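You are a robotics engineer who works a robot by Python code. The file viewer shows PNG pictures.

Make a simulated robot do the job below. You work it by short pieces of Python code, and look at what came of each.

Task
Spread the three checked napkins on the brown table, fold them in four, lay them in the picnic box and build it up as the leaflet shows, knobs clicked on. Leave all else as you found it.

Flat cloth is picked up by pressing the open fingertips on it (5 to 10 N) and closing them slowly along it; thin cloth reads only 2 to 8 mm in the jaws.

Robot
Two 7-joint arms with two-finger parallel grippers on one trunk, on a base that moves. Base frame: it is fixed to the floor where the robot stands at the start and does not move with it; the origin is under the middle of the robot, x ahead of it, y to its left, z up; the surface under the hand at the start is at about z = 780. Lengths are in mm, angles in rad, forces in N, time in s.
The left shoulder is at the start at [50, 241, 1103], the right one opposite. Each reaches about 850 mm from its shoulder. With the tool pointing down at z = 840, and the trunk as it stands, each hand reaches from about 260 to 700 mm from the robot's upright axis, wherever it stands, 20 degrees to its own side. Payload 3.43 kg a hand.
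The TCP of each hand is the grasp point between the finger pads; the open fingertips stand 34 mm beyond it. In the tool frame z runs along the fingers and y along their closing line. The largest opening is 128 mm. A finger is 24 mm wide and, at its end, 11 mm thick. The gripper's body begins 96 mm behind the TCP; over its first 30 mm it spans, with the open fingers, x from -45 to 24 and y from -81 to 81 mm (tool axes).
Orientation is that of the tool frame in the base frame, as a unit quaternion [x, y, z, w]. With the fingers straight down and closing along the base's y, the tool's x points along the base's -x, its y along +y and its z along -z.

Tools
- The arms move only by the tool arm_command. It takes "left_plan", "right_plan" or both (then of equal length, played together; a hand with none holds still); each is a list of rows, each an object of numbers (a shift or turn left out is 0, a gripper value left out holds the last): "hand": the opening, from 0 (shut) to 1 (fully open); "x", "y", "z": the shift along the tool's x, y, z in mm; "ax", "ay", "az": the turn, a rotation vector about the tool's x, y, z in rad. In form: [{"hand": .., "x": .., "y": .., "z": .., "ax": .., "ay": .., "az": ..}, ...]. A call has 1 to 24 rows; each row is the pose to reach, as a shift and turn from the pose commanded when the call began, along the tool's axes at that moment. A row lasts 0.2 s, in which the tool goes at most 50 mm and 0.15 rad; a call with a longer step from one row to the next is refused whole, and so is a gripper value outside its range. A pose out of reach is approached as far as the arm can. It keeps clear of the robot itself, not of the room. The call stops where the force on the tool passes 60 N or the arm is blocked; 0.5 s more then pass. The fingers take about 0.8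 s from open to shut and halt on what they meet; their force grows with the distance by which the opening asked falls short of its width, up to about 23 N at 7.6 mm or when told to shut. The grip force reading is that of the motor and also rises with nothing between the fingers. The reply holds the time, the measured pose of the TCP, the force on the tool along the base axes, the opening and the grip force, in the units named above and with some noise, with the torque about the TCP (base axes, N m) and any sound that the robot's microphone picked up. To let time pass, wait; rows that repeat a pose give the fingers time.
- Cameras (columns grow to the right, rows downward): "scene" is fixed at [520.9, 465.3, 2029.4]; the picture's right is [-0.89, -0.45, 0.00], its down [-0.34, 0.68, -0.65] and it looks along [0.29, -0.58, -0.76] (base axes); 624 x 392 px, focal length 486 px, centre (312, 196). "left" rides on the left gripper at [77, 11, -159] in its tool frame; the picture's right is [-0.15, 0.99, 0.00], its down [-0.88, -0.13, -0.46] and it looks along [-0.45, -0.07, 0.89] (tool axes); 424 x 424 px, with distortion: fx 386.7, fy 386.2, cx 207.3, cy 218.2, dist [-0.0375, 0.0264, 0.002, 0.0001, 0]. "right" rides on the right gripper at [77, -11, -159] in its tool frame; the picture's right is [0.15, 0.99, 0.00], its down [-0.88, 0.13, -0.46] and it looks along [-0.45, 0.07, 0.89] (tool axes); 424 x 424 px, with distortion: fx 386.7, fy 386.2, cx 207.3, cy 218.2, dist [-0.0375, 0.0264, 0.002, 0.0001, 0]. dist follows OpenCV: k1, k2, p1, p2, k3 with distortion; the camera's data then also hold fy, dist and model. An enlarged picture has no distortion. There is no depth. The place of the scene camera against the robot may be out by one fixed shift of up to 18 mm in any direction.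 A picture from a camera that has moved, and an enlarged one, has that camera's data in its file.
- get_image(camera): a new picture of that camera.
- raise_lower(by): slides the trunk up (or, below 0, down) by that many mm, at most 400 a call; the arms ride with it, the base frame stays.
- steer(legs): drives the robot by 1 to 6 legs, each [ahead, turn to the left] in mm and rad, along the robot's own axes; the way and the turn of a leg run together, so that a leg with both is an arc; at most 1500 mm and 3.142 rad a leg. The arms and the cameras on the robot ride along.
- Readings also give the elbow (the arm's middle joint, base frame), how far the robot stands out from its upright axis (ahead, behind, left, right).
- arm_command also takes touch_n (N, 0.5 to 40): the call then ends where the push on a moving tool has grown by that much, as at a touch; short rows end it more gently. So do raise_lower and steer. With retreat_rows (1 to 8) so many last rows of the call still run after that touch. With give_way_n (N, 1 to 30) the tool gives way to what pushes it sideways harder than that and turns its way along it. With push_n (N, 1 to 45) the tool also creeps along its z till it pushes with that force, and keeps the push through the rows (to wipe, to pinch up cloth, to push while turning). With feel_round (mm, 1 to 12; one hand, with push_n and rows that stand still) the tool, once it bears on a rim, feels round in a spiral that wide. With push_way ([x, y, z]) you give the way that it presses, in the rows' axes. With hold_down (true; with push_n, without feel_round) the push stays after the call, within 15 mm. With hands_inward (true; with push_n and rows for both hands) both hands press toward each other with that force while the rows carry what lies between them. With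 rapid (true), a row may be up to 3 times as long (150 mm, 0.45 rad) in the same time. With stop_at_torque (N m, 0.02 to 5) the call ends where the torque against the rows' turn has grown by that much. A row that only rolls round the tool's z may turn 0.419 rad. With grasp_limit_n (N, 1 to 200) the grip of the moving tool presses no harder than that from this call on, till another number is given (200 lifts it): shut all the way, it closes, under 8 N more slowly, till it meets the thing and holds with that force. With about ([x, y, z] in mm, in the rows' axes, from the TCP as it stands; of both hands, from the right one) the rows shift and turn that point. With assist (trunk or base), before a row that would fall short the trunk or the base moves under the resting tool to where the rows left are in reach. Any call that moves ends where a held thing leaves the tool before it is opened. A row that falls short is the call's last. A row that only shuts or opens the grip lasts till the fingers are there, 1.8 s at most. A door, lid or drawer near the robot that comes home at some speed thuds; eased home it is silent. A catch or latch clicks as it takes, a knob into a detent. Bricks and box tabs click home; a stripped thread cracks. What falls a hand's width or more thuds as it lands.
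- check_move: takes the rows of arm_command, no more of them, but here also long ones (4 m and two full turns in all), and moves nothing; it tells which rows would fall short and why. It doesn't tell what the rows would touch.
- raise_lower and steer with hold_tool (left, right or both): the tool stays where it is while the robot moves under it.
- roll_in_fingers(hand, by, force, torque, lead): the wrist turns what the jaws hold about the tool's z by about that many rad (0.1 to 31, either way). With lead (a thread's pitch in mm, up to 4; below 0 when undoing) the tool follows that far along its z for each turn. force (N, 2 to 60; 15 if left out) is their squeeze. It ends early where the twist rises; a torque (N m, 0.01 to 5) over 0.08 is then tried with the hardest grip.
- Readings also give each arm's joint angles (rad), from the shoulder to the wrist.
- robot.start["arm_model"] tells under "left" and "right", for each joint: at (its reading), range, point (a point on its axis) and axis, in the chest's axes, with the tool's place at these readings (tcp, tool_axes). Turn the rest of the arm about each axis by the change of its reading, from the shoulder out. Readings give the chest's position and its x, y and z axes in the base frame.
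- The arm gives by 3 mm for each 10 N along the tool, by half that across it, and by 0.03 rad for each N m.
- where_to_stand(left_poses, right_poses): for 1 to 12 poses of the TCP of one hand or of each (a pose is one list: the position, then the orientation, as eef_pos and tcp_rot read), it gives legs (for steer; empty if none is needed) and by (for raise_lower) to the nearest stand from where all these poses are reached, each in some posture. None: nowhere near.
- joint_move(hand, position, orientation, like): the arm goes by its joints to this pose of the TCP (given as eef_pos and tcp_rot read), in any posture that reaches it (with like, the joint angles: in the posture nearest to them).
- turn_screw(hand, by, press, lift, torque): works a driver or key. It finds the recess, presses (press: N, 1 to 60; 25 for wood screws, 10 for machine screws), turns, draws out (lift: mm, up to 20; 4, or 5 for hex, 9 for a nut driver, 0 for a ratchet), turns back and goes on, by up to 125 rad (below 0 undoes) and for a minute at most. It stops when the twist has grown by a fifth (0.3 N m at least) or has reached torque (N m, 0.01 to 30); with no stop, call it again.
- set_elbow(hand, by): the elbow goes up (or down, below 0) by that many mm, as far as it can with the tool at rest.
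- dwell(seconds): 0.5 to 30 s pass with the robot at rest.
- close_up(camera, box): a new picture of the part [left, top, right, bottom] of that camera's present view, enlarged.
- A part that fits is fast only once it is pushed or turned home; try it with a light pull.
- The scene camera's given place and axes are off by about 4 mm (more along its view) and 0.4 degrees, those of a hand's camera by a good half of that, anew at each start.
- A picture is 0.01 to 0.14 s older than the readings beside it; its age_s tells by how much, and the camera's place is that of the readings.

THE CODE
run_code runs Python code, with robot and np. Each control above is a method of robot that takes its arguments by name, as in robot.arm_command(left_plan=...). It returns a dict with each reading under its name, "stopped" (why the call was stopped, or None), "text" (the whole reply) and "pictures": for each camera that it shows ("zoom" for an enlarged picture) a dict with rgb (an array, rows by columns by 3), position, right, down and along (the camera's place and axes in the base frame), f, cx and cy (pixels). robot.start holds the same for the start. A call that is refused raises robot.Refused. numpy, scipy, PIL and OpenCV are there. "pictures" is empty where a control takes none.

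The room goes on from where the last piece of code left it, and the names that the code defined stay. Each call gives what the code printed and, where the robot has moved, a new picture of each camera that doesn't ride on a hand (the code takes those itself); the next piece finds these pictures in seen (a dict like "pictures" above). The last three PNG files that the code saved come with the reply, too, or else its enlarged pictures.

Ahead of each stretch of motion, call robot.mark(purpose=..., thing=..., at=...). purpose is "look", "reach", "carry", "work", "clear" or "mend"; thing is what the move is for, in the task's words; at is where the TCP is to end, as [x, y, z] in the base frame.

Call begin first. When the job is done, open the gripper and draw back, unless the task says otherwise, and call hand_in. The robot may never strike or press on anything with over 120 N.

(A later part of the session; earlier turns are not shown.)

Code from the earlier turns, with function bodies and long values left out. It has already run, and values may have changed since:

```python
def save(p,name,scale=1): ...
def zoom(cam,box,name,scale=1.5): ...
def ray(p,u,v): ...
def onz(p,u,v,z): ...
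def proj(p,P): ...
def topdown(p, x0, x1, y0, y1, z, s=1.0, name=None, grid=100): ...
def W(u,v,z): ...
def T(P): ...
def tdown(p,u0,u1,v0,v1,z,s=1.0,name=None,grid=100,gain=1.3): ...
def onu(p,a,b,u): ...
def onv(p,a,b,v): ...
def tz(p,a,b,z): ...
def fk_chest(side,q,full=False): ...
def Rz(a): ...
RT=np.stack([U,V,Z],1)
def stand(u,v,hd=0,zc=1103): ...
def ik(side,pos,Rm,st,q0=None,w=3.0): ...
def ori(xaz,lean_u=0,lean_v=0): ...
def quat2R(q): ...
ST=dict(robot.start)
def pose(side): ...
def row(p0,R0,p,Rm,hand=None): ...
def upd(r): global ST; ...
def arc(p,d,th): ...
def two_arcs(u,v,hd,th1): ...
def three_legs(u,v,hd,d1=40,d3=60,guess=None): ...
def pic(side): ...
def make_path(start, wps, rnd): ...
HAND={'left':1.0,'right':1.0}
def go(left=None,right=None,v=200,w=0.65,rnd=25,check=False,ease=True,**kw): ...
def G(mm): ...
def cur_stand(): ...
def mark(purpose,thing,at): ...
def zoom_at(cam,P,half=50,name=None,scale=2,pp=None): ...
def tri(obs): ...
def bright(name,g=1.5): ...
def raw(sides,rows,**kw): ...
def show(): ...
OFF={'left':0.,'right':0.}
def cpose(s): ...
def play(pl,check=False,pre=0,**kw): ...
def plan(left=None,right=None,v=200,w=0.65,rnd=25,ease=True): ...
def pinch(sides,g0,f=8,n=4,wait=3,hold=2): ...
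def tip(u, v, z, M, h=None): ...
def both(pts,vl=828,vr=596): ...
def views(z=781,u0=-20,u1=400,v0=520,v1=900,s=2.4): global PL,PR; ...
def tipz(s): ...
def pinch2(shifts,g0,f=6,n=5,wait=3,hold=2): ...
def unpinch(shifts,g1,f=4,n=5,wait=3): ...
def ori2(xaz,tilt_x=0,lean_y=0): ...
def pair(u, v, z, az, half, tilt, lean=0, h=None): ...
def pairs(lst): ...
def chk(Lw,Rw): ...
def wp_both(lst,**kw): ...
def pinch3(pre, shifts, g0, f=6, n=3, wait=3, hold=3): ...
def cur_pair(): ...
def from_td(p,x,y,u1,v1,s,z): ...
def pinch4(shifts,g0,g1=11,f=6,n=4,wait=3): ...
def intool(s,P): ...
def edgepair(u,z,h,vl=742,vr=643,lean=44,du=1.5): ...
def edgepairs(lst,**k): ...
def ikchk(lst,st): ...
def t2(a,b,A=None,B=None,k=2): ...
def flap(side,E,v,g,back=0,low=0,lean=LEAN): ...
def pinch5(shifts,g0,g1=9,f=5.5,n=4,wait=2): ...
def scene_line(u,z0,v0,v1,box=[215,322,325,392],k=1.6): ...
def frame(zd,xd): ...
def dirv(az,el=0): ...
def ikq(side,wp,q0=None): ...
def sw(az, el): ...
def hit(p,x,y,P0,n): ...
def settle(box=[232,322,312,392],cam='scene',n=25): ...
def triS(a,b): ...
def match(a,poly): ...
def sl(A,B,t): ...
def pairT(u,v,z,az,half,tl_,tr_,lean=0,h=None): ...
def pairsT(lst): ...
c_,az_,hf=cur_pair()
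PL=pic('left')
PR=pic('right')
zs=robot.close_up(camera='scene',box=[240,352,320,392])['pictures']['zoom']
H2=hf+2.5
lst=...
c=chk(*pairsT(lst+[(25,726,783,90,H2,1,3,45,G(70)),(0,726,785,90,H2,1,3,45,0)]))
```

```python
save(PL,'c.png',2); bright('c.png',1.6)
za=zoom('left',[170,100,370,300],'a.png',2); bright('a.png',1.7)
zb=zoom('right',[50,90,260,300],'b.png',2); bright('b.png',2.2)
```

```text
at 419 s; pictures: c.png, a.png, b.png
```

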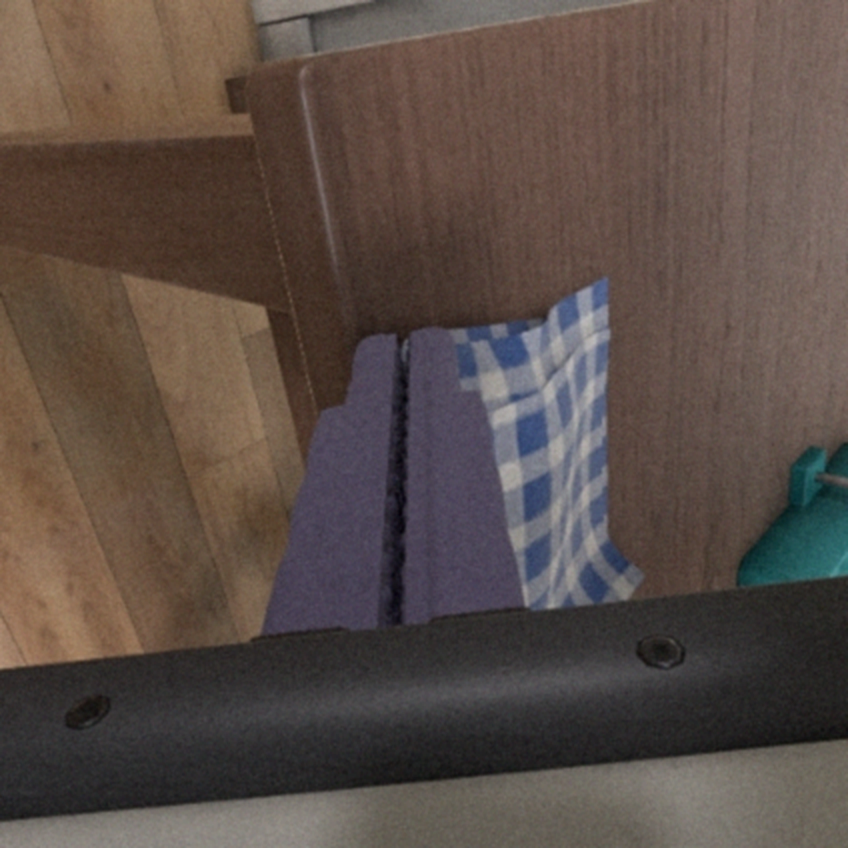

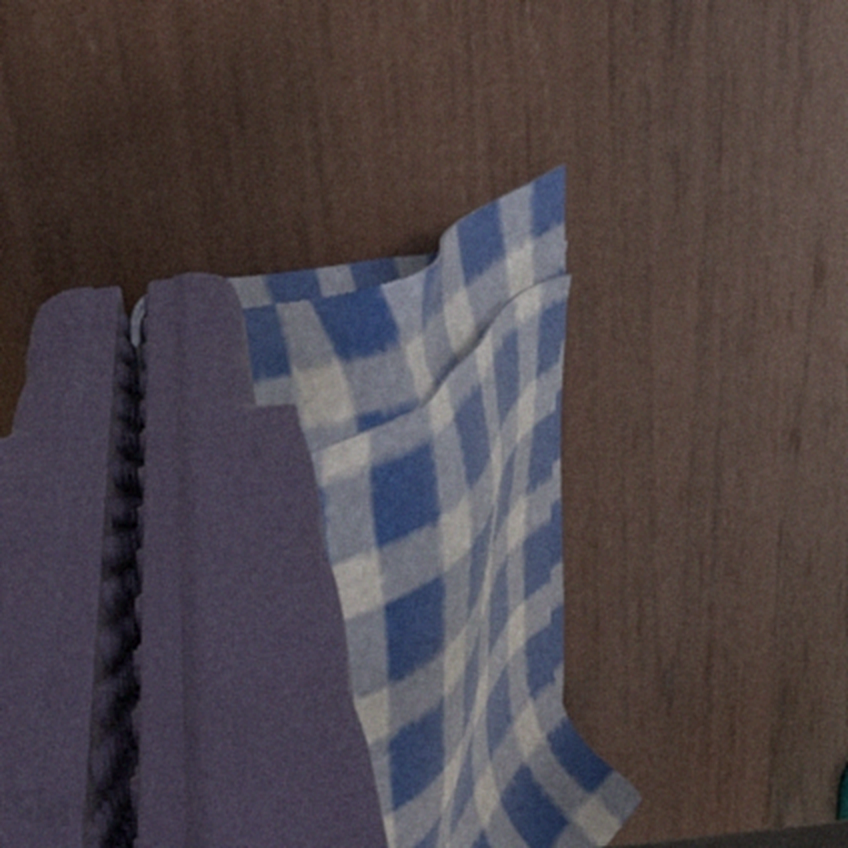

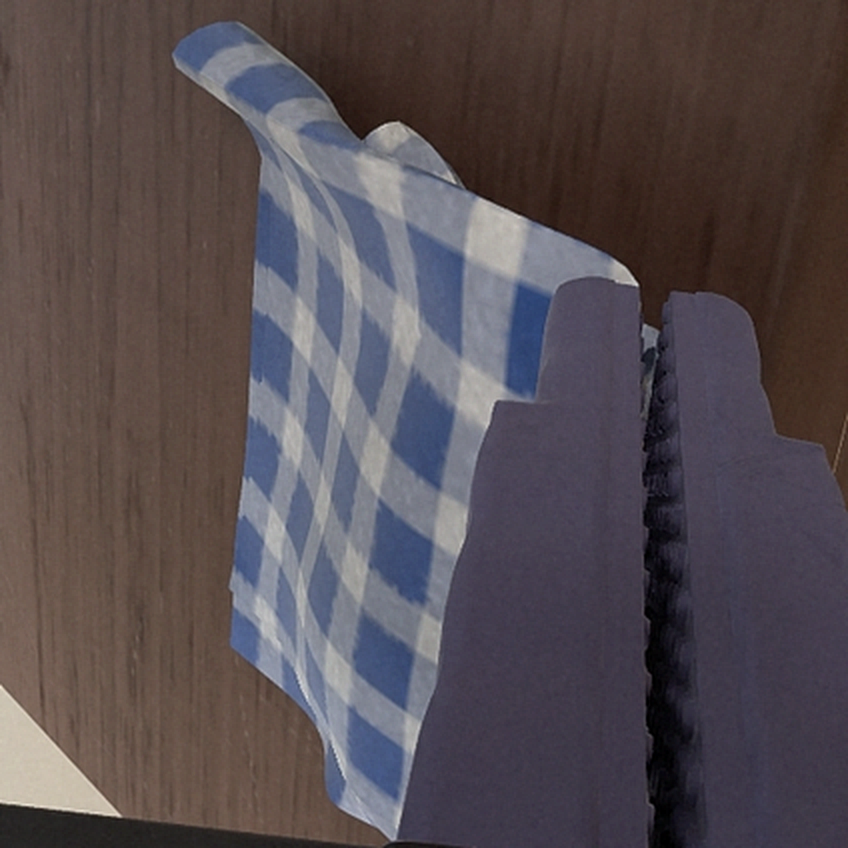

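```python
lst=[(50,726,850,90,H2,1,3,36,0),(130,722,915,90,H2,1,3,28,0),(250,715,915,90,H2,1,3,24,0),(252,715,874,90,H2,1,3,24,0),(170,720,866,90,H2,1,3,26,0),(95,726,858,90,H2,1,3,30,0)]
c=chk(*pairsT(lst)); print(c)
if 'every row' in c:
    mark('mend','blue napkin',W(78,726,887))
    r=go(*pairsT(lst),v=[120,150,150,80,110,110],w=0.5,rnd=15)
    show()
    PL=pic('left'); PR=pic('right')
    za=zoom('left',[150,80,370,300],'a.png',2); bright('a.png',1.7)
    zb=zoom('right',[50,70,280,300],'b.png',2); bright('b.png',2.2)
```

```text
every row is in reach
left T [ 77.9 794.1 887.1] x [ 0.01  1.   -0.02] z [ 0.5  -0.02 -0.87] gap 2.2 grip 23.1 F [ 0.1 -1.6  1.6] q [ 1.53  0.6  -1.57  2.09  1.01 -1.52 -0.05]
right T [ 78.4 656.5 888.2] x [ 0.03 -1.   -0.05] z [ 0.49  0.06 -0.87] gap 2.5 grip 19.4 F [-0.6 -1.  -2.1] q [ 2.01  0.32 -2.07  1.99  1.26 -1.07  0.17]
robot [-400.  704.] hd -1.1 chest z 1103.8 t 423.7 stopped None
at 424 s; pictures: scene, a.png, b.png
```

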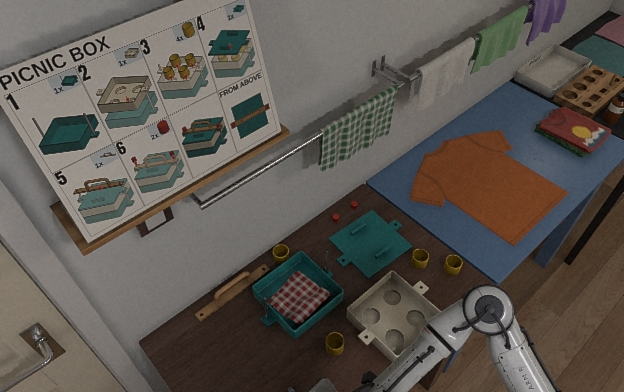

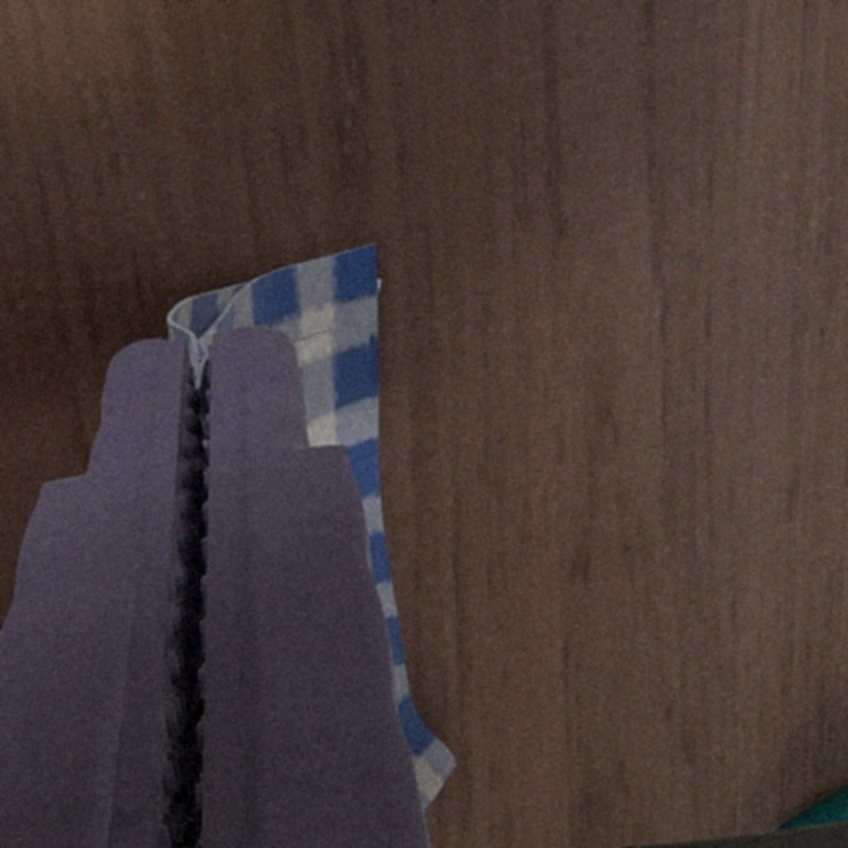

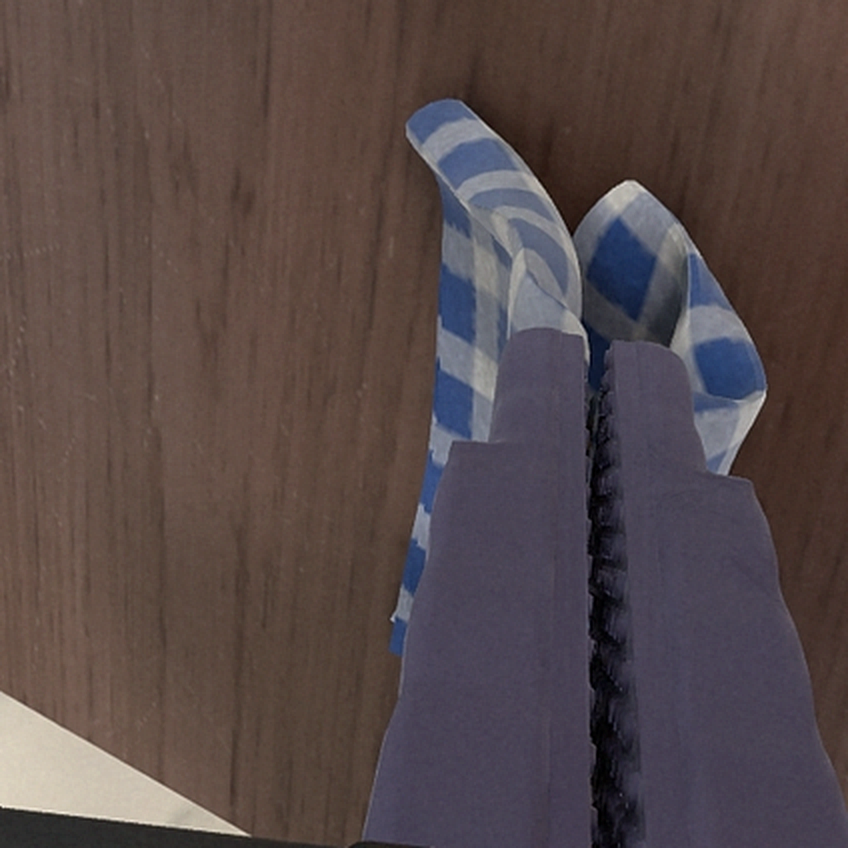

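```python
H2=hf+1
up=[(100,726,915,90,H2,1,3,15,0),(85,760,925,45,H2,1,3,0,0)]
for nm,lst in {
 'to right':up+[(64,830,925,10,H2,1,3,-8,0),(64,890,900,0,H2,1,3,-18,0),(64,885,865,0,H2,1,3,-18,0),(64,800,850,0,H2,1,3,-22,0),(64,750,815,0,H2,1,3,-26,0),(64,725,796,0,H2,1,3,-28,0)],
 'to left':[(100,726,915,90,H2,1,3,15,0),(70,650,925,45,H2,1,3,12,0),(25,550,915,0,H2,1,3,16,0),(25,560,875,0,H2,1,3,18,0),(25,650,850,0,H2,1,3,22,0),(40,690,815,0,H2,1,3,26,0),(64,710,796,0,H2,1,3,28,0)]}.items():
    Lw,Rw=pairsT(lst); print(nm,chk(Lw,Rw))
    q=ST['left_joint angles']
    for w_ in Lw[2:]: q=ikq('left',w_,q)
    q=ST['right_joint angles']
    for w_ in Rw[2:]: q=ikq('right',w_,q)
```

```text
to right every row is in reach
left 0.0 [ 1.65  0.36 -1.4   1.28  1.54 -1.92 -2.04] elbow [ -50. 1030. 1127.] wrist [ 140.  805. 1192.]
left 0.0 [ 1.64  0.4  -1.5   1.34  1.44 -1.95 -2.22] elbow [ -53. 1040. 1123.] wrist [ 134.  807. 1157.]
left 0.0 [ 1.59  0.39 -1.53  1.35  1.41 -1.89 -2.2 ] elbow [ -51. 1038. 1106.] wrist [ 134.  802. 1122.]
left 0.0 [ 1.57  0.09 -1.57  1.11  1.38 -1.91 -2.14] elbow [ -36.  947. 1100.] wrist [ 134.  699. 1100.]
left 0.0 [ 1.51 -0.15 -1.63  0.83  1.33 -1.88 -2.17] elbow [ -45.  872. 1081.] wrist [ 134.  632. 1058.]
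left 0.0 [ 1.47 -0.31 -1.68  0.59  1.3  -1.85 -2.24] elbow [ -62.  824. 1070.] wrist [ 134.  598. 1034.]
right 0.0 [ 2.01 -0.04 -1.77  1.46  2.03 -1.27  1.24] elbow [ -73.  488. 1227.] wrist [  -8.  779. 1192.]
right 0.0 [ 1.94 -0.13 -1.79  1.42  1.97 -1.06  1.47] elbow [ -69.  515. 1207.] wrist [ -16.  807. 1156.]
right 0.0 [ 1.9  -0.13 -1.85  1.46  1.92 -0.99  1.49] elbow [ -64.  513. 1192.] wrist [ -16.  802. 1121.]
right 0.0 [ 1.9   0.19 -1.92  1.78  1.82 -0.85  1.5 ] elbow [ -62.  417. 1192.] wrist [ -16.  699. 1100.]
right 0.0 [ 1.84  0.38 -2.    1.92  1.71 -0.72  1.45] elbow [ -70.  358. 1169.] wrist [ -16.  632. 1057.]
right 0.0 [ 1.8   0.47 -2.05  1.96  1.66 -0.66  1.4 ] elbow [ -79.  330. 1155.] wrist [ -16.  598. 1034.]
to left every row is in reach
left 0.0 [ 1.55 -0.12 -1.26  1.04  1.52 -1.58 -1.98] elbow [ -42.  881. 1101.] wrist [  95.  624. 1174.]
left 0.0 [ 1.46 -0.04 -1.28  1.14  1.48 -1.51 -1.97] elbow [ -40.  905. 1072.] wrist [  95.  643. 1132.]
left 0.0 [ 1.34  0.29 -1.25  1.46  1.5  -1.46 -2.01] elbow [ -49. 1007. 1038.] wrist [  95.  751. 1100.]
left 0.0 [ 1.24  0.42 -1.22  1.48  1.51 -1.37 -2.16] elbow [ -68. 1047. 1013.] wrist [ 110.  808. 1058.]
left 0.0 [ 1.21  0.44 -1.21  1.37  1.54 -1.33 -2.3 ] elbow [ -73. 1053. 1004.] wrist [ 134.  837. 1034.]
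right 0.0 [ 2.33  0.37 -2.11  2.05  2.04 -1.37  1.36] elbow [-136.  362. 1297.] wrist [ -55.  624. 1174.]
right 0.0 [ 2.25  0.27 -2.15  2.04  1.97 -1.31  1.44] elbow [-114.  390. 1283.] wrist [ -55.  643. 1131.]
right 0.0 [ 2.14 -0.08 -2.09  1.77  2.04 -1.37  1.52] elbow [ -90.  497. 1257.] wrist [ -55.  751. 1100.]
right 0.0 [ 2.01 -0.28 -2.14  1.51  2.04 -1.42  1.49] elbow [ -84.  557. 1216.] wrist [ -40.  808. 1057.]
right 0.0 [ 1.87 -0.35 -2.14  1.29  1.96 -1.52  1.42] elbow [ -78.  578. 1175.] wrist [ -16.  837. 1034.]
at 424 s; pictures: scene
```

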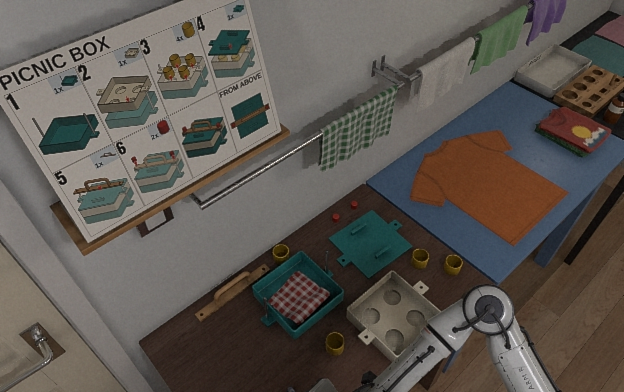

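```python
lst=[(100,730,915,88,H2,1,3,15,0),(85,790,922,45,H2,1,3,-2,0),(62,870,918,8,H2,1,3,-10,0),(60,903,895,0,H2,1,3,-14,0),(60,898,864,0,H2,1,3,-15,0),(60,815,845,0,H2,1,3,-21,0),(63,755,815,0,H2,1,3,-26,0),(65,722,797,0,H2,1,3,-28,0)]
c=chk(*pairsT(lst)); print(c)
if 'every row' in c:
    mark('mend','blue napkin',W(65,706,827))
    r=go(*pairsT(lst),v=[110,150,150,110,80,110,110,80],w=0.6,rnd=12)
    show()
    views(z=785,u0=-70,u1=200,v0=650,v1=900,s=3.2)
```

```text
left hand would fall short: row 8 (row 8: the arm would meet the robot's body; short by 4.0 mm and 0.0 rad; the last pose is in reach with the trunk moved by -50.0 mm; with assist the robot looks for a place from which the rows are in reach)
at 424 s; pictures: scene
```

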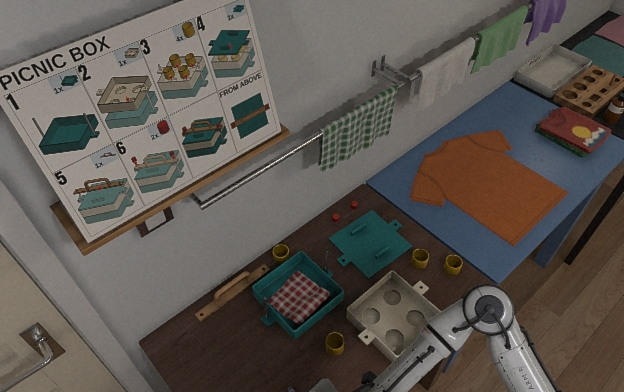

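```python
lst=[(100,730,915,88,H2,1,3,15,0),(85,790,922,45,H2,1,3,-2,0),(62,870,918,8,H2,1,3,-10,0),(60,903,895,0,H2,1,3,-14,0),(60,898,864,0,H2,1,3,-15,0),(60,820,845,0,H2,1,3,-20,0),(63,765,815,0,H2,1,3,-24,0),(65,735,797,0,H2,1,3,-26,0)]
c=chk(*pairsT(lst+[(65,715,820,0,H2,1,3,-22,G(24))])); print(c)
if 'every row' in c:
    mark('mend','blue napkin',W(65,720,827))
    r=go(*pairsT(lst),v=[110,150,150,110,80,110,110,80],w=0.6,rnd=12)
    show()
    views(z=785,u0=-70,u1=200,v0=650,v1=900,s=3.2)
```

```text
every row is in reach
left T [130.1 720.  828.7] x [ 1.    0.01 -0.01] z [-0.01  0.43 -0.9 ] gap 2.2 grip 23.0 F [-1.5 -0.2 -1. ] q [ 1.52 -0.21 -1.75  0.74  1.42 -1.8  -2.17]
right T [ -2.5 719.8 827.5] x [-1.    0.02 -0.04] z [ 0.05  0.43 -0.9 ] gap 2.5 grip 19.0 F [ 0.4  1.4 -0.1] q [ 1.97  0.31 -2.23  1.92  1.86 -0.52  1.36]
robot [-400.  704.] hd -1.1 chest z 1101.7 t 430.6 stopped None
at 431 s; pictures: scene, a.png, b.png
```

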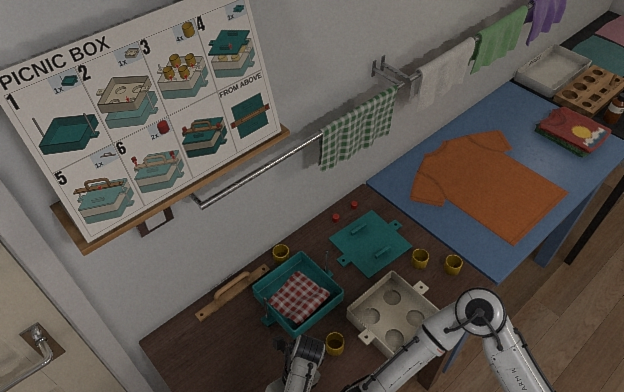

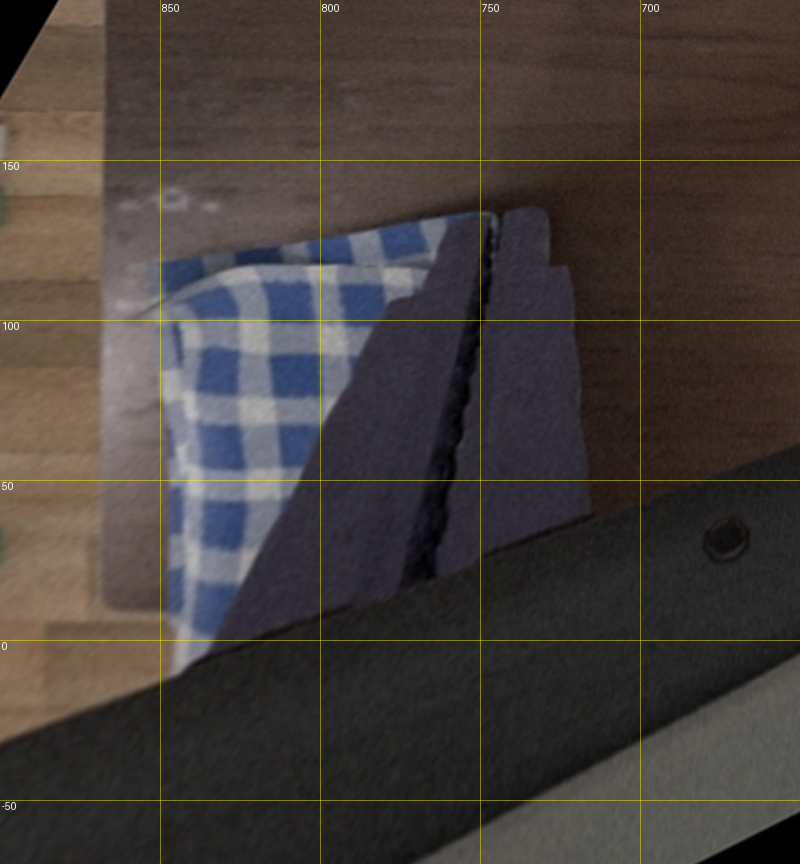

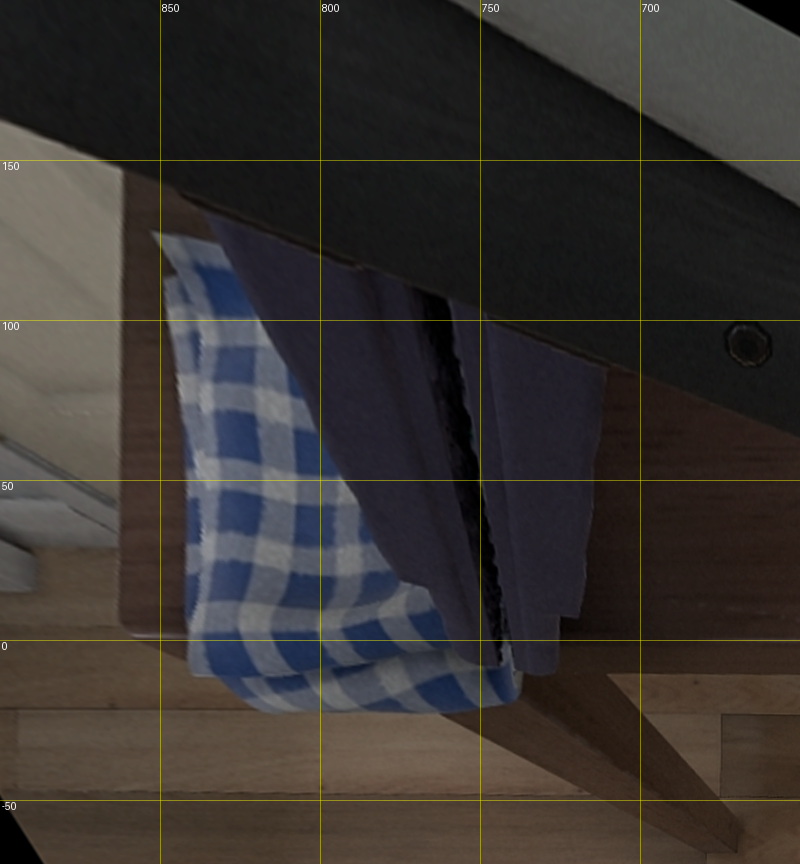

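```python
zb=zoom('right',[180,40,400,260],'b.png',2); bright('b.png',2.4)
za=zoom('left',[20,110,240,330],'a.png',2); bright('a.png',1.8)
```

```text
at 431 s; pictures: b.png, a.png
```

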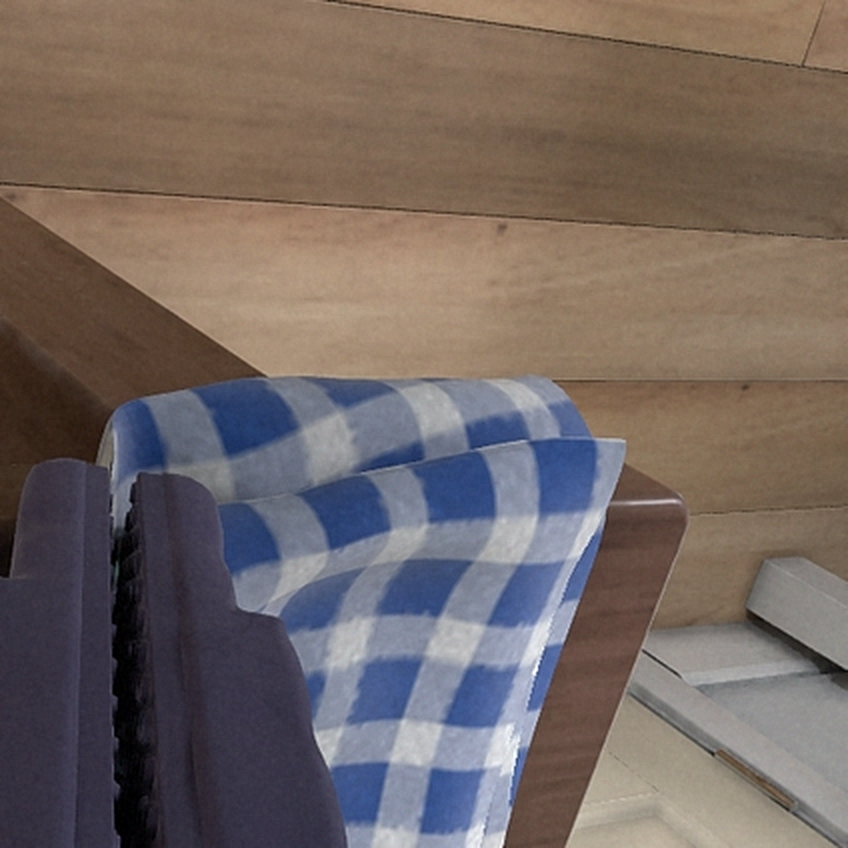

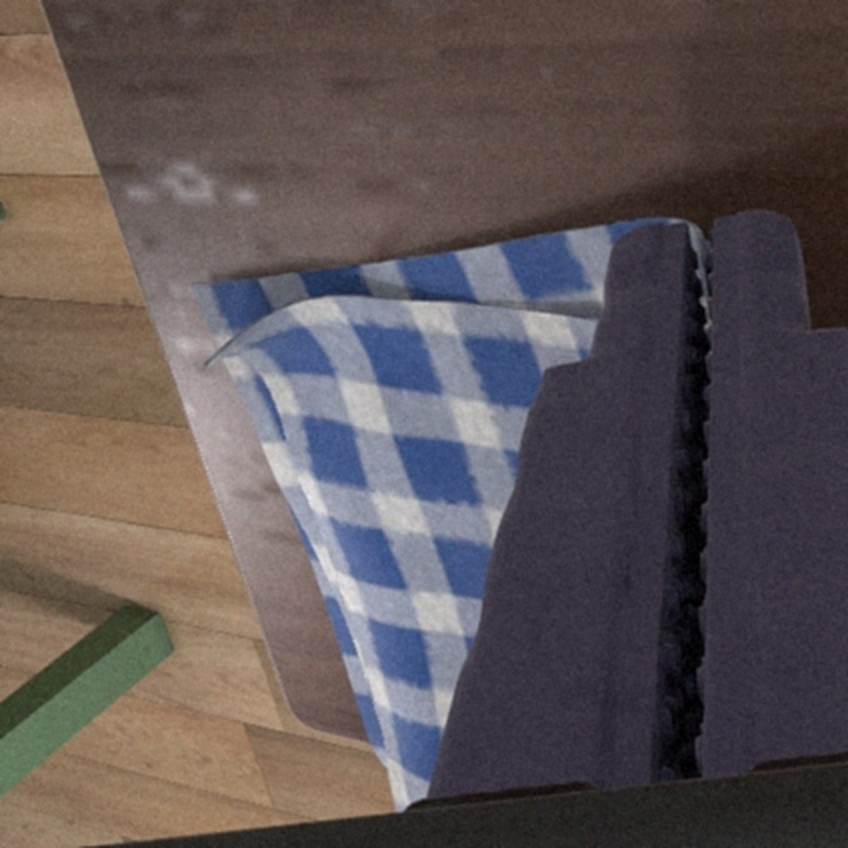

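```python
lst=[(65,732,800,0,H2,1,3,-26,G(22)),(65,714,822,0,H2,1,3,-22,G(32)),(64,715,860,3,H2,2,4,-10,G(44)),(55,755,895,45,62,5,5,10,G(60)),(30,775,880,90,54,6,6,28,G(70))]
c=chk(*pairsT(lst)); print(c)
if 'every row' in c:
    mark('clear','blue napkin',W(64,715,890))
    r=go(*pairsT(lst[:3]),v=[25,80,140],rnd=10)
    mark('reach','blue napkin',W(14,775,910))
    r=go(*pairsT(lst[3:]),v=180,w=0.68,rnd=20)
    show()
    views(z=785,u0=-70,u1=200,v0=650,v1=900,s=3.2)
```

```text
every row is in reach
left T [ 14.2 832.7 910.1] x [ 0.05  0.99 -0.1 ] z [ 0.46 -0.11 -0.88] gap 69.4 grip 0.0 F [-0.6 -2.6  1.1] q [ 1.52  0.84 -1.45  2.37  1.12 -1.53 -0.06]
right T [ 14.2 717.6 910. ] x [ 0.05 -0.99 -0.09] z [ 0.47  0.11 -0.88] gap 69.5 grip 0.0 F [-1.2 -2.3 -0.1] q [ 2.25  0.09 -2.1   2.06  1.44 -0.93  0.39]
robot [-400.  704.] hd -1.1 chest z 1101.9 t 435.8 stopped None
at 436 s; pictures: scene, a.png, b.png
```

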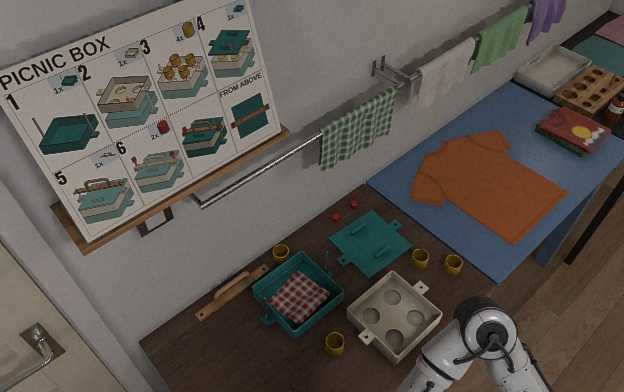

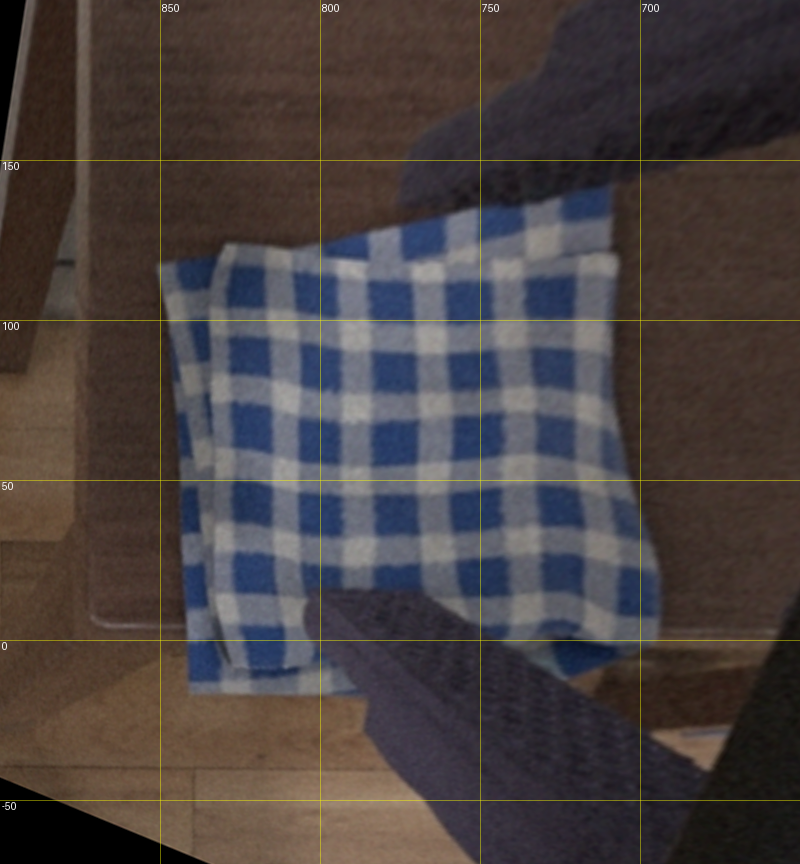

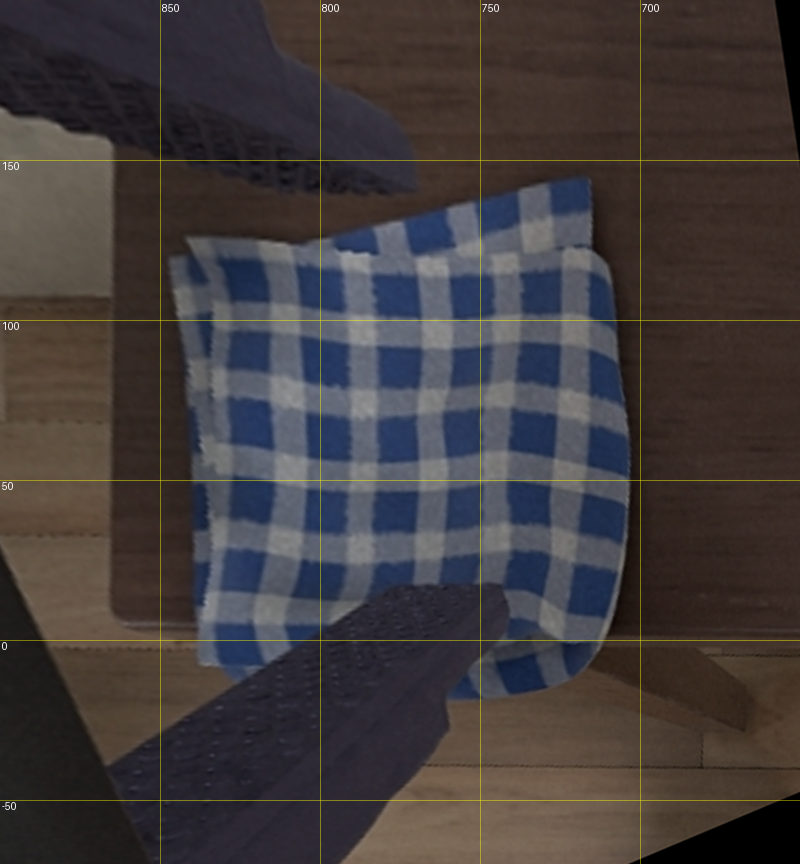

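```python
def scoop(uA,zA,g,lean,v=776,half=49,tilt=6,h=None):
    l=np.radians(lean); return (uA+np.cos(l)*g/2,v,zA+np.sin(l)*g/2,90,half,tilt,tilt,lean,G(g) if h is None else h)
lst=[scoop(-38,778,96,40),scoop(-32,738,96,44),scoop(-2,737,96,45),scoop(-1,768,56,45),scoop(-0.5,780,24,45)]
c=chk(*pairsT(lst+[(4,776,787,90,49,6,6,45,0)])); print(c)
if 'every row' in c:
    mark('reach','blue napkin',W(-18,776,812))
    r=go(*pairsT(lst),v=[150,100,70,50,45],rnd=6)
    show()
    PL=pic('left'); PR=pic('right')
    za=zoom('left',[110,90,330,310],'a.png',2); bright('a.png',1.8)
    zb=zoom('right',[100,90,320,310],'b.png',2); bright('b.png',2.3)
```

```text
left hand would fall short: row 1, 2, 6 (row 1: joint 4 at its end (1 is at the shoulder); short by 32.0 mm and 0.087 rad; the last pose is in reach with the trunk moved by 50.0 mm; with assist the robot looks for a place from which the rows are in reach)
at 436 s; pictures: scene
```

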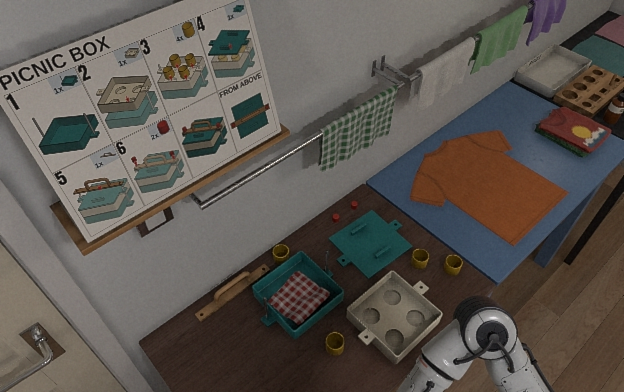

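```python
mark('reach','blue napkin',W(-18,776,812))
r=upd(robot.steer(legs=[[-55,0]])); show()
c=chk(*pairsT(lst+[(4,776,787,90,49,6,6,45,0)])); print(c)
if 'every row' in c:
    r=go(*pairsT(lst),v=[150,100,70,50,45],rnd=6)
    show()
    PL=pic('left'); PR=pic('right')
    za=zoom('left',[110,90,330,310],'a.png',2); bright('a.png',1.8)
    zb=zoom('right',[100,90,320,310],'b.png',2); bright('b.png',2.3)
```

```text
left T [-42.3 833.8 910. ] x [ 0.05  0.99 -0.09] z [ 0.47 -0.11 -0.88] gap 69.4 grip 0.1 F [-2.  -1.2  0.4] q [ 1.52  0.84 -1.45  2.37  1.12 -1.52 -0.06]
right T [-42.9 718.7 910. ] x [ 0.05 -0.99 -0.09] z [ 0.47  0.11 -0.88] gap 69.5 grip 0.1 F [-1.8 -0.5 -1.6] q [ 2.25  0.09 -2.1   2.06  1.44 -0.93  0.39]
robot [-463.  705.] hd -0.8 chest z 1101.9 t 437.0 stopped None
every row is in reach
left T [ -5.6 828.5 792.7] x [ 0.08  0.99 -0.07] z [ 0.71 -0.11 -0.7 ] gap 40.0 grip 21.3 F [ 24.2 -14.4 -37. ] q [ 1.2   0.8  -1.76  2.31  0.25 -1.38  0.12]
right T [-13.3 722.6 810.1] x [ 0.08 -0.99 -0.07] z [ 0.69  0.11 -0.71] gap 22.8 grip 1.3 F [-3.6 -1.2 -3.9] q [ 1.9  -0.07 -2.26  2.04  0.75 -1.19  0.83]
robot [-463.  705.] hd -0.8 chest z 1101.9 t 439.7 stopped None
at 440 s; pictures: scene, a.png, b.png
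```

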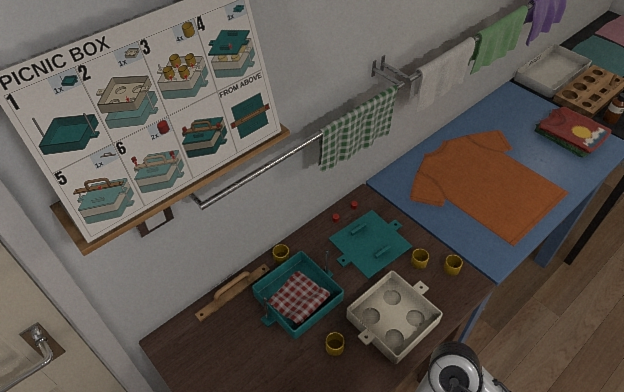

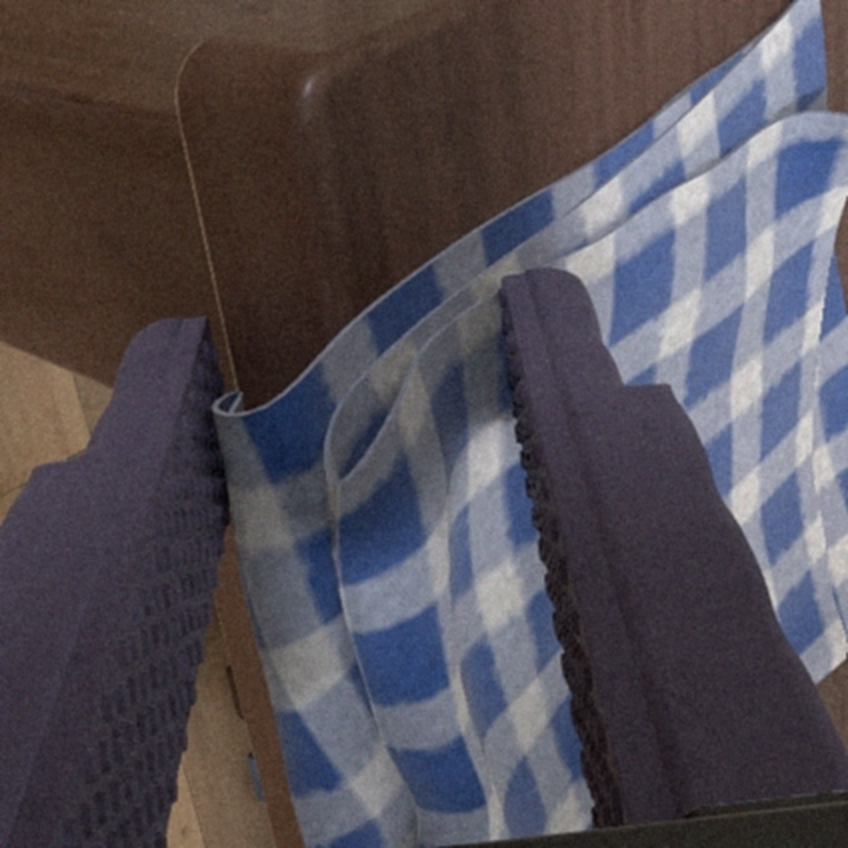

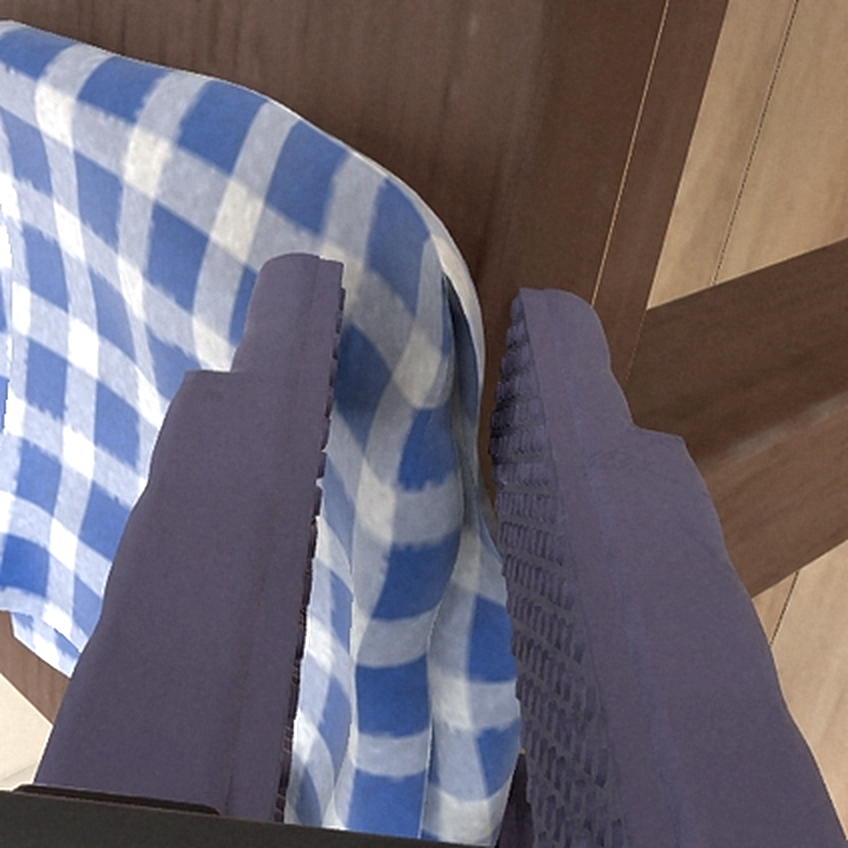

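```python
pc,Rc_,_=pairT(*lst[-1])[0]   # the pose last commanded
mark('mend','blue napkin',W(-18,828,790))
rows=[]
for (uC,zC,g) in((14,770,44),(7,765,48),(5,765,48)):
    p,Rm,h=tip(uC,825,zC,Rc_,G(g)); rows.append(row(pc,Rc_,p,Rm,h))
r=upd(robot.arm_command(left_plan=rows)); HAND['left']=G(48); OFF['left']=0
show()
PL=pic('left'); PR=pic('right')
za=zoom('left',[110,90,330,310],'a.png',2); bright('a.png',1.8)
zb=zoom('right',[100,90,320,310],'b.png',2); bright('b.png',2.3)
```

```text
left T [-18.6 828.6 790.2] x [ 0.08  0.99 -0.08] z [ 0.71 -0.11 -0.7 ] gap 48.4 grip 1.2 F [-1.2 -3.1  3.9] q [ 1.17  0.8  -1.77  2.33  0.22 -1.39  0.14]
right T [-16.4 723.  811.4] x [ 0.08 -0.99 -0.07] z [ 0.7   0.11 -0.7 ] gap 25.2 grip 0.1 F [-1.2 -1.7 -2.8] q [ 1.89 -0.07 -2.26  2.04  0.74 -1.2   0.84]
robot [-463.  705.] hd -0.8 chest z 1102.2 t 440.7 stopped None
at 441 s; pictures: scene, a.png, b.png
```

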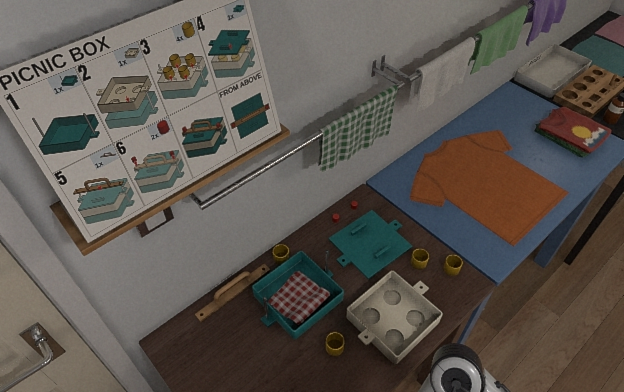

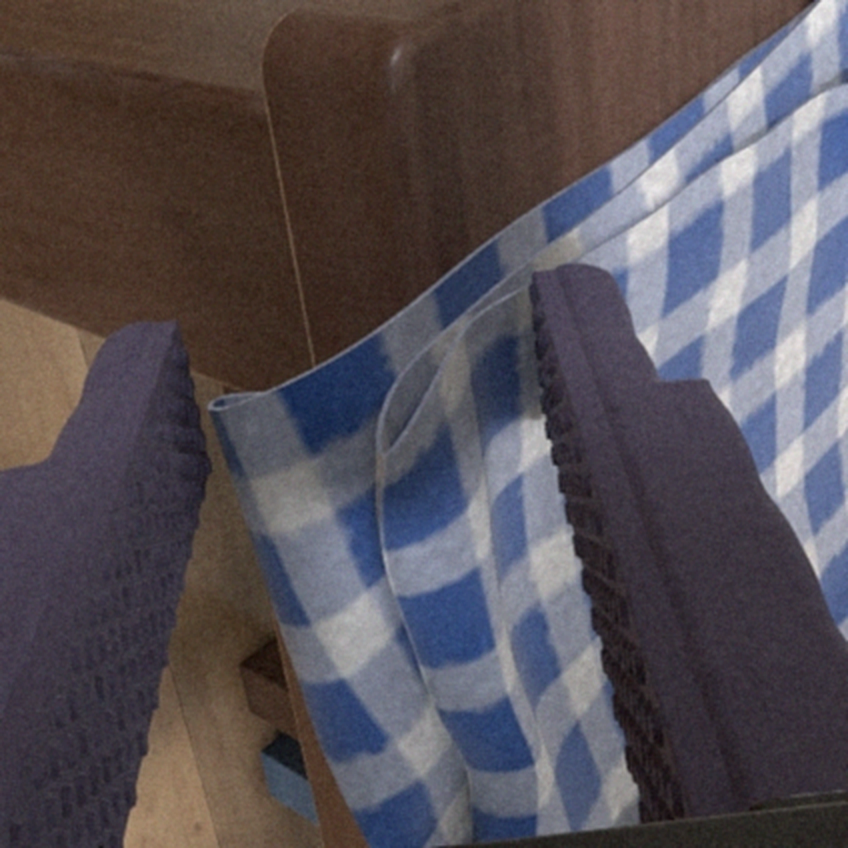

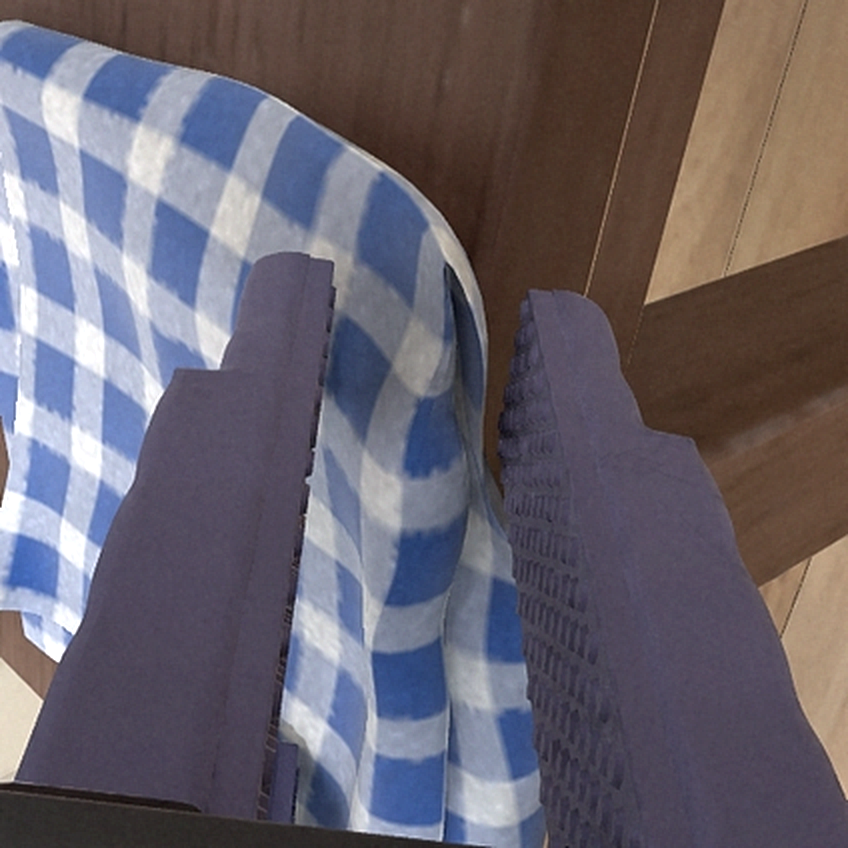

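```python
for nm,p,pts in(('L top',za,((398,55),(415,180))),('R top',zb,((533,20),(505,200)))):
    print(nm,[tz(p,x/2,y/2,778).round(1) for x,y in pts])
for nm,p,pts in(('L low',za,((270,120),(312,350))),('R low',zb,((650,20),(588,290)))):
    print(nm,[[tz(p,x/2,y/2,z_).round(1) for x,y in pts] for z_ in(752,755)])
for nm,x,y in(('bottom corner',212,405),('top corner',386,455)):
    print(nm,[onv(za,x/2,y/2,v_).round(1) if False else T(onv(za,x/2,y/2,v_)).round(1) for v_ in(830,836,842)])
for s in('left','right'):
    p,Rm=pose(s); g=ST[s+'_finger_gap']; C=T(p+34*Rm[:,2]); y=RT.T@Rm[:,1]; y=y*np.sign(y[2]); print(s,'upper',(C+y*g/2).round(1),'lower',(C-y*g/2).round(1))
PS=pic('scene'); tdown(PS,-20,560,-20,900,780,1.0,'c.png',100)
```

```text
L top [array([  7.1, 869.1, 778. ]), array([  7.1, 853.2, 778. ])]
R top [array([  4.7, 679.1, 778. ]), array([  3.6, 702.9, 778. ])]
L low [[array([  7. , 857.5, 752. ]), array([  6.7, 822.3, 752. ])], [array([  4.6, 858.8, 755. ]), array([  4.3, 824.3, 755. ])]]
R low [[array([  5.3, 681.5, 752. ]), array([  5.1, 722.8, 752. ])], [array([  3.2, 680.6, 755. ]), array([  3. , 721.2, 755. ])]]
bottom corner [array([-815.9, 1036.4,  762.7]), array([-824. , 1039.8,  771.9]), array([-832.1, 1043.1,  781.2])]
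top corner [array([-813.2, 1037.5,  791.5]), array([-821.4, 1040.8,  798.9]), array([-829.7, 1044. ,  806.3])]
left upper [ 22.5 824.9 783.6] lower [-11.6 824.9 749.2]
right upper [ 16.4 726.5 796.3] lower [ -1.4 726.5 778.6]
at 441 s; pictures: c.png
```

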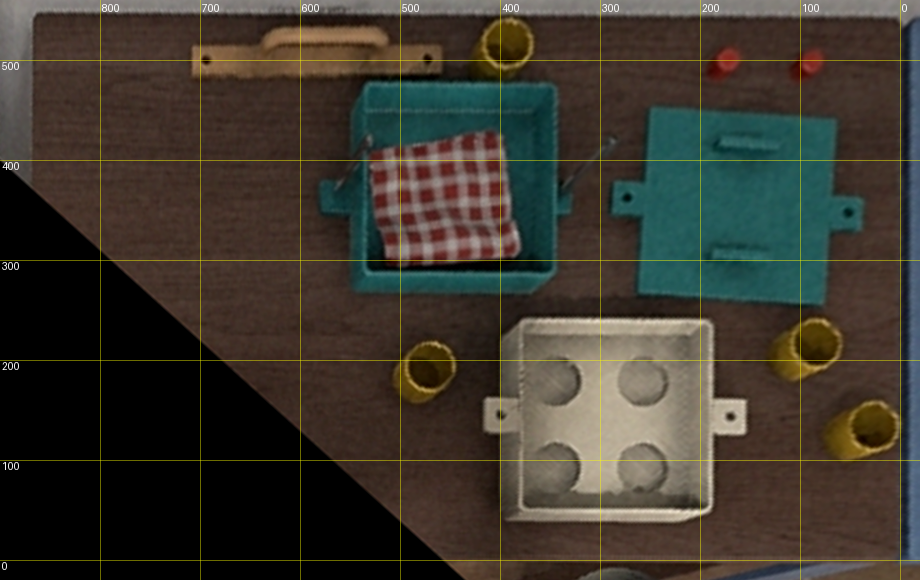

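```python
for nm,x,y in(('bottom corner',212,405),('top corner',386,455)):
    print(nm,[onv(za,x/2,y/2,v_).round(1) for v_ in(830,836,842)])
for nm,x,y in(('C',448,265),('bottom edge',485,350),('bottom edge2',488,470),('top edge',462,450),('top edge2',445,640)):
    print(nm,[tz(zb,x/2,y/2,z_).round(1) for z_ in(775,785,795)])
tdown(PR,-60,160,670,860,788,4,'b.png',20,2.2); tdown(PL,-60,160,670,860,788,4,'a.png',20,1.8)
```

```text
bottom corner [array([-20.3, 830. , 762.7]), array([-26.6, 836. , 771.9]), array([-33. , 842. , 781.2])]
top corner [array([-17.3, 830. , 791.5]), array([-23.9, 836. , 798.9]), array([-30.4, 842. , 806.3])]
C [array([ 14.1, 717.6, 775. ]), array([  5.6, 711.8, 785. ]), array([ -3., 706., 795.])]
bottom edge [array([  4.4, 726.9, 775. ]), array([ -3.5, 720.5, 785. ]), array([-11.4, 714. , 795. ])]
bottom edge2 [array([ -0.6, 744.9, 775. ]), array([ -8.2, 737.3, 785. ]), array([-15.8, 729.6, 795. ])]
top edge [array([  5. , 744.4, 775. ]), array([ -2.9, 736.8, 785. ]), array([-10.9, 729.2, 795. ])]
top edge2 [array([  0.9, 778.7, 775. ]), array([ -6.8, 768.8, 785. ]), array([-14.5, 759. , 795. ])]
at 441 s; pictures: b.png, a.png
```

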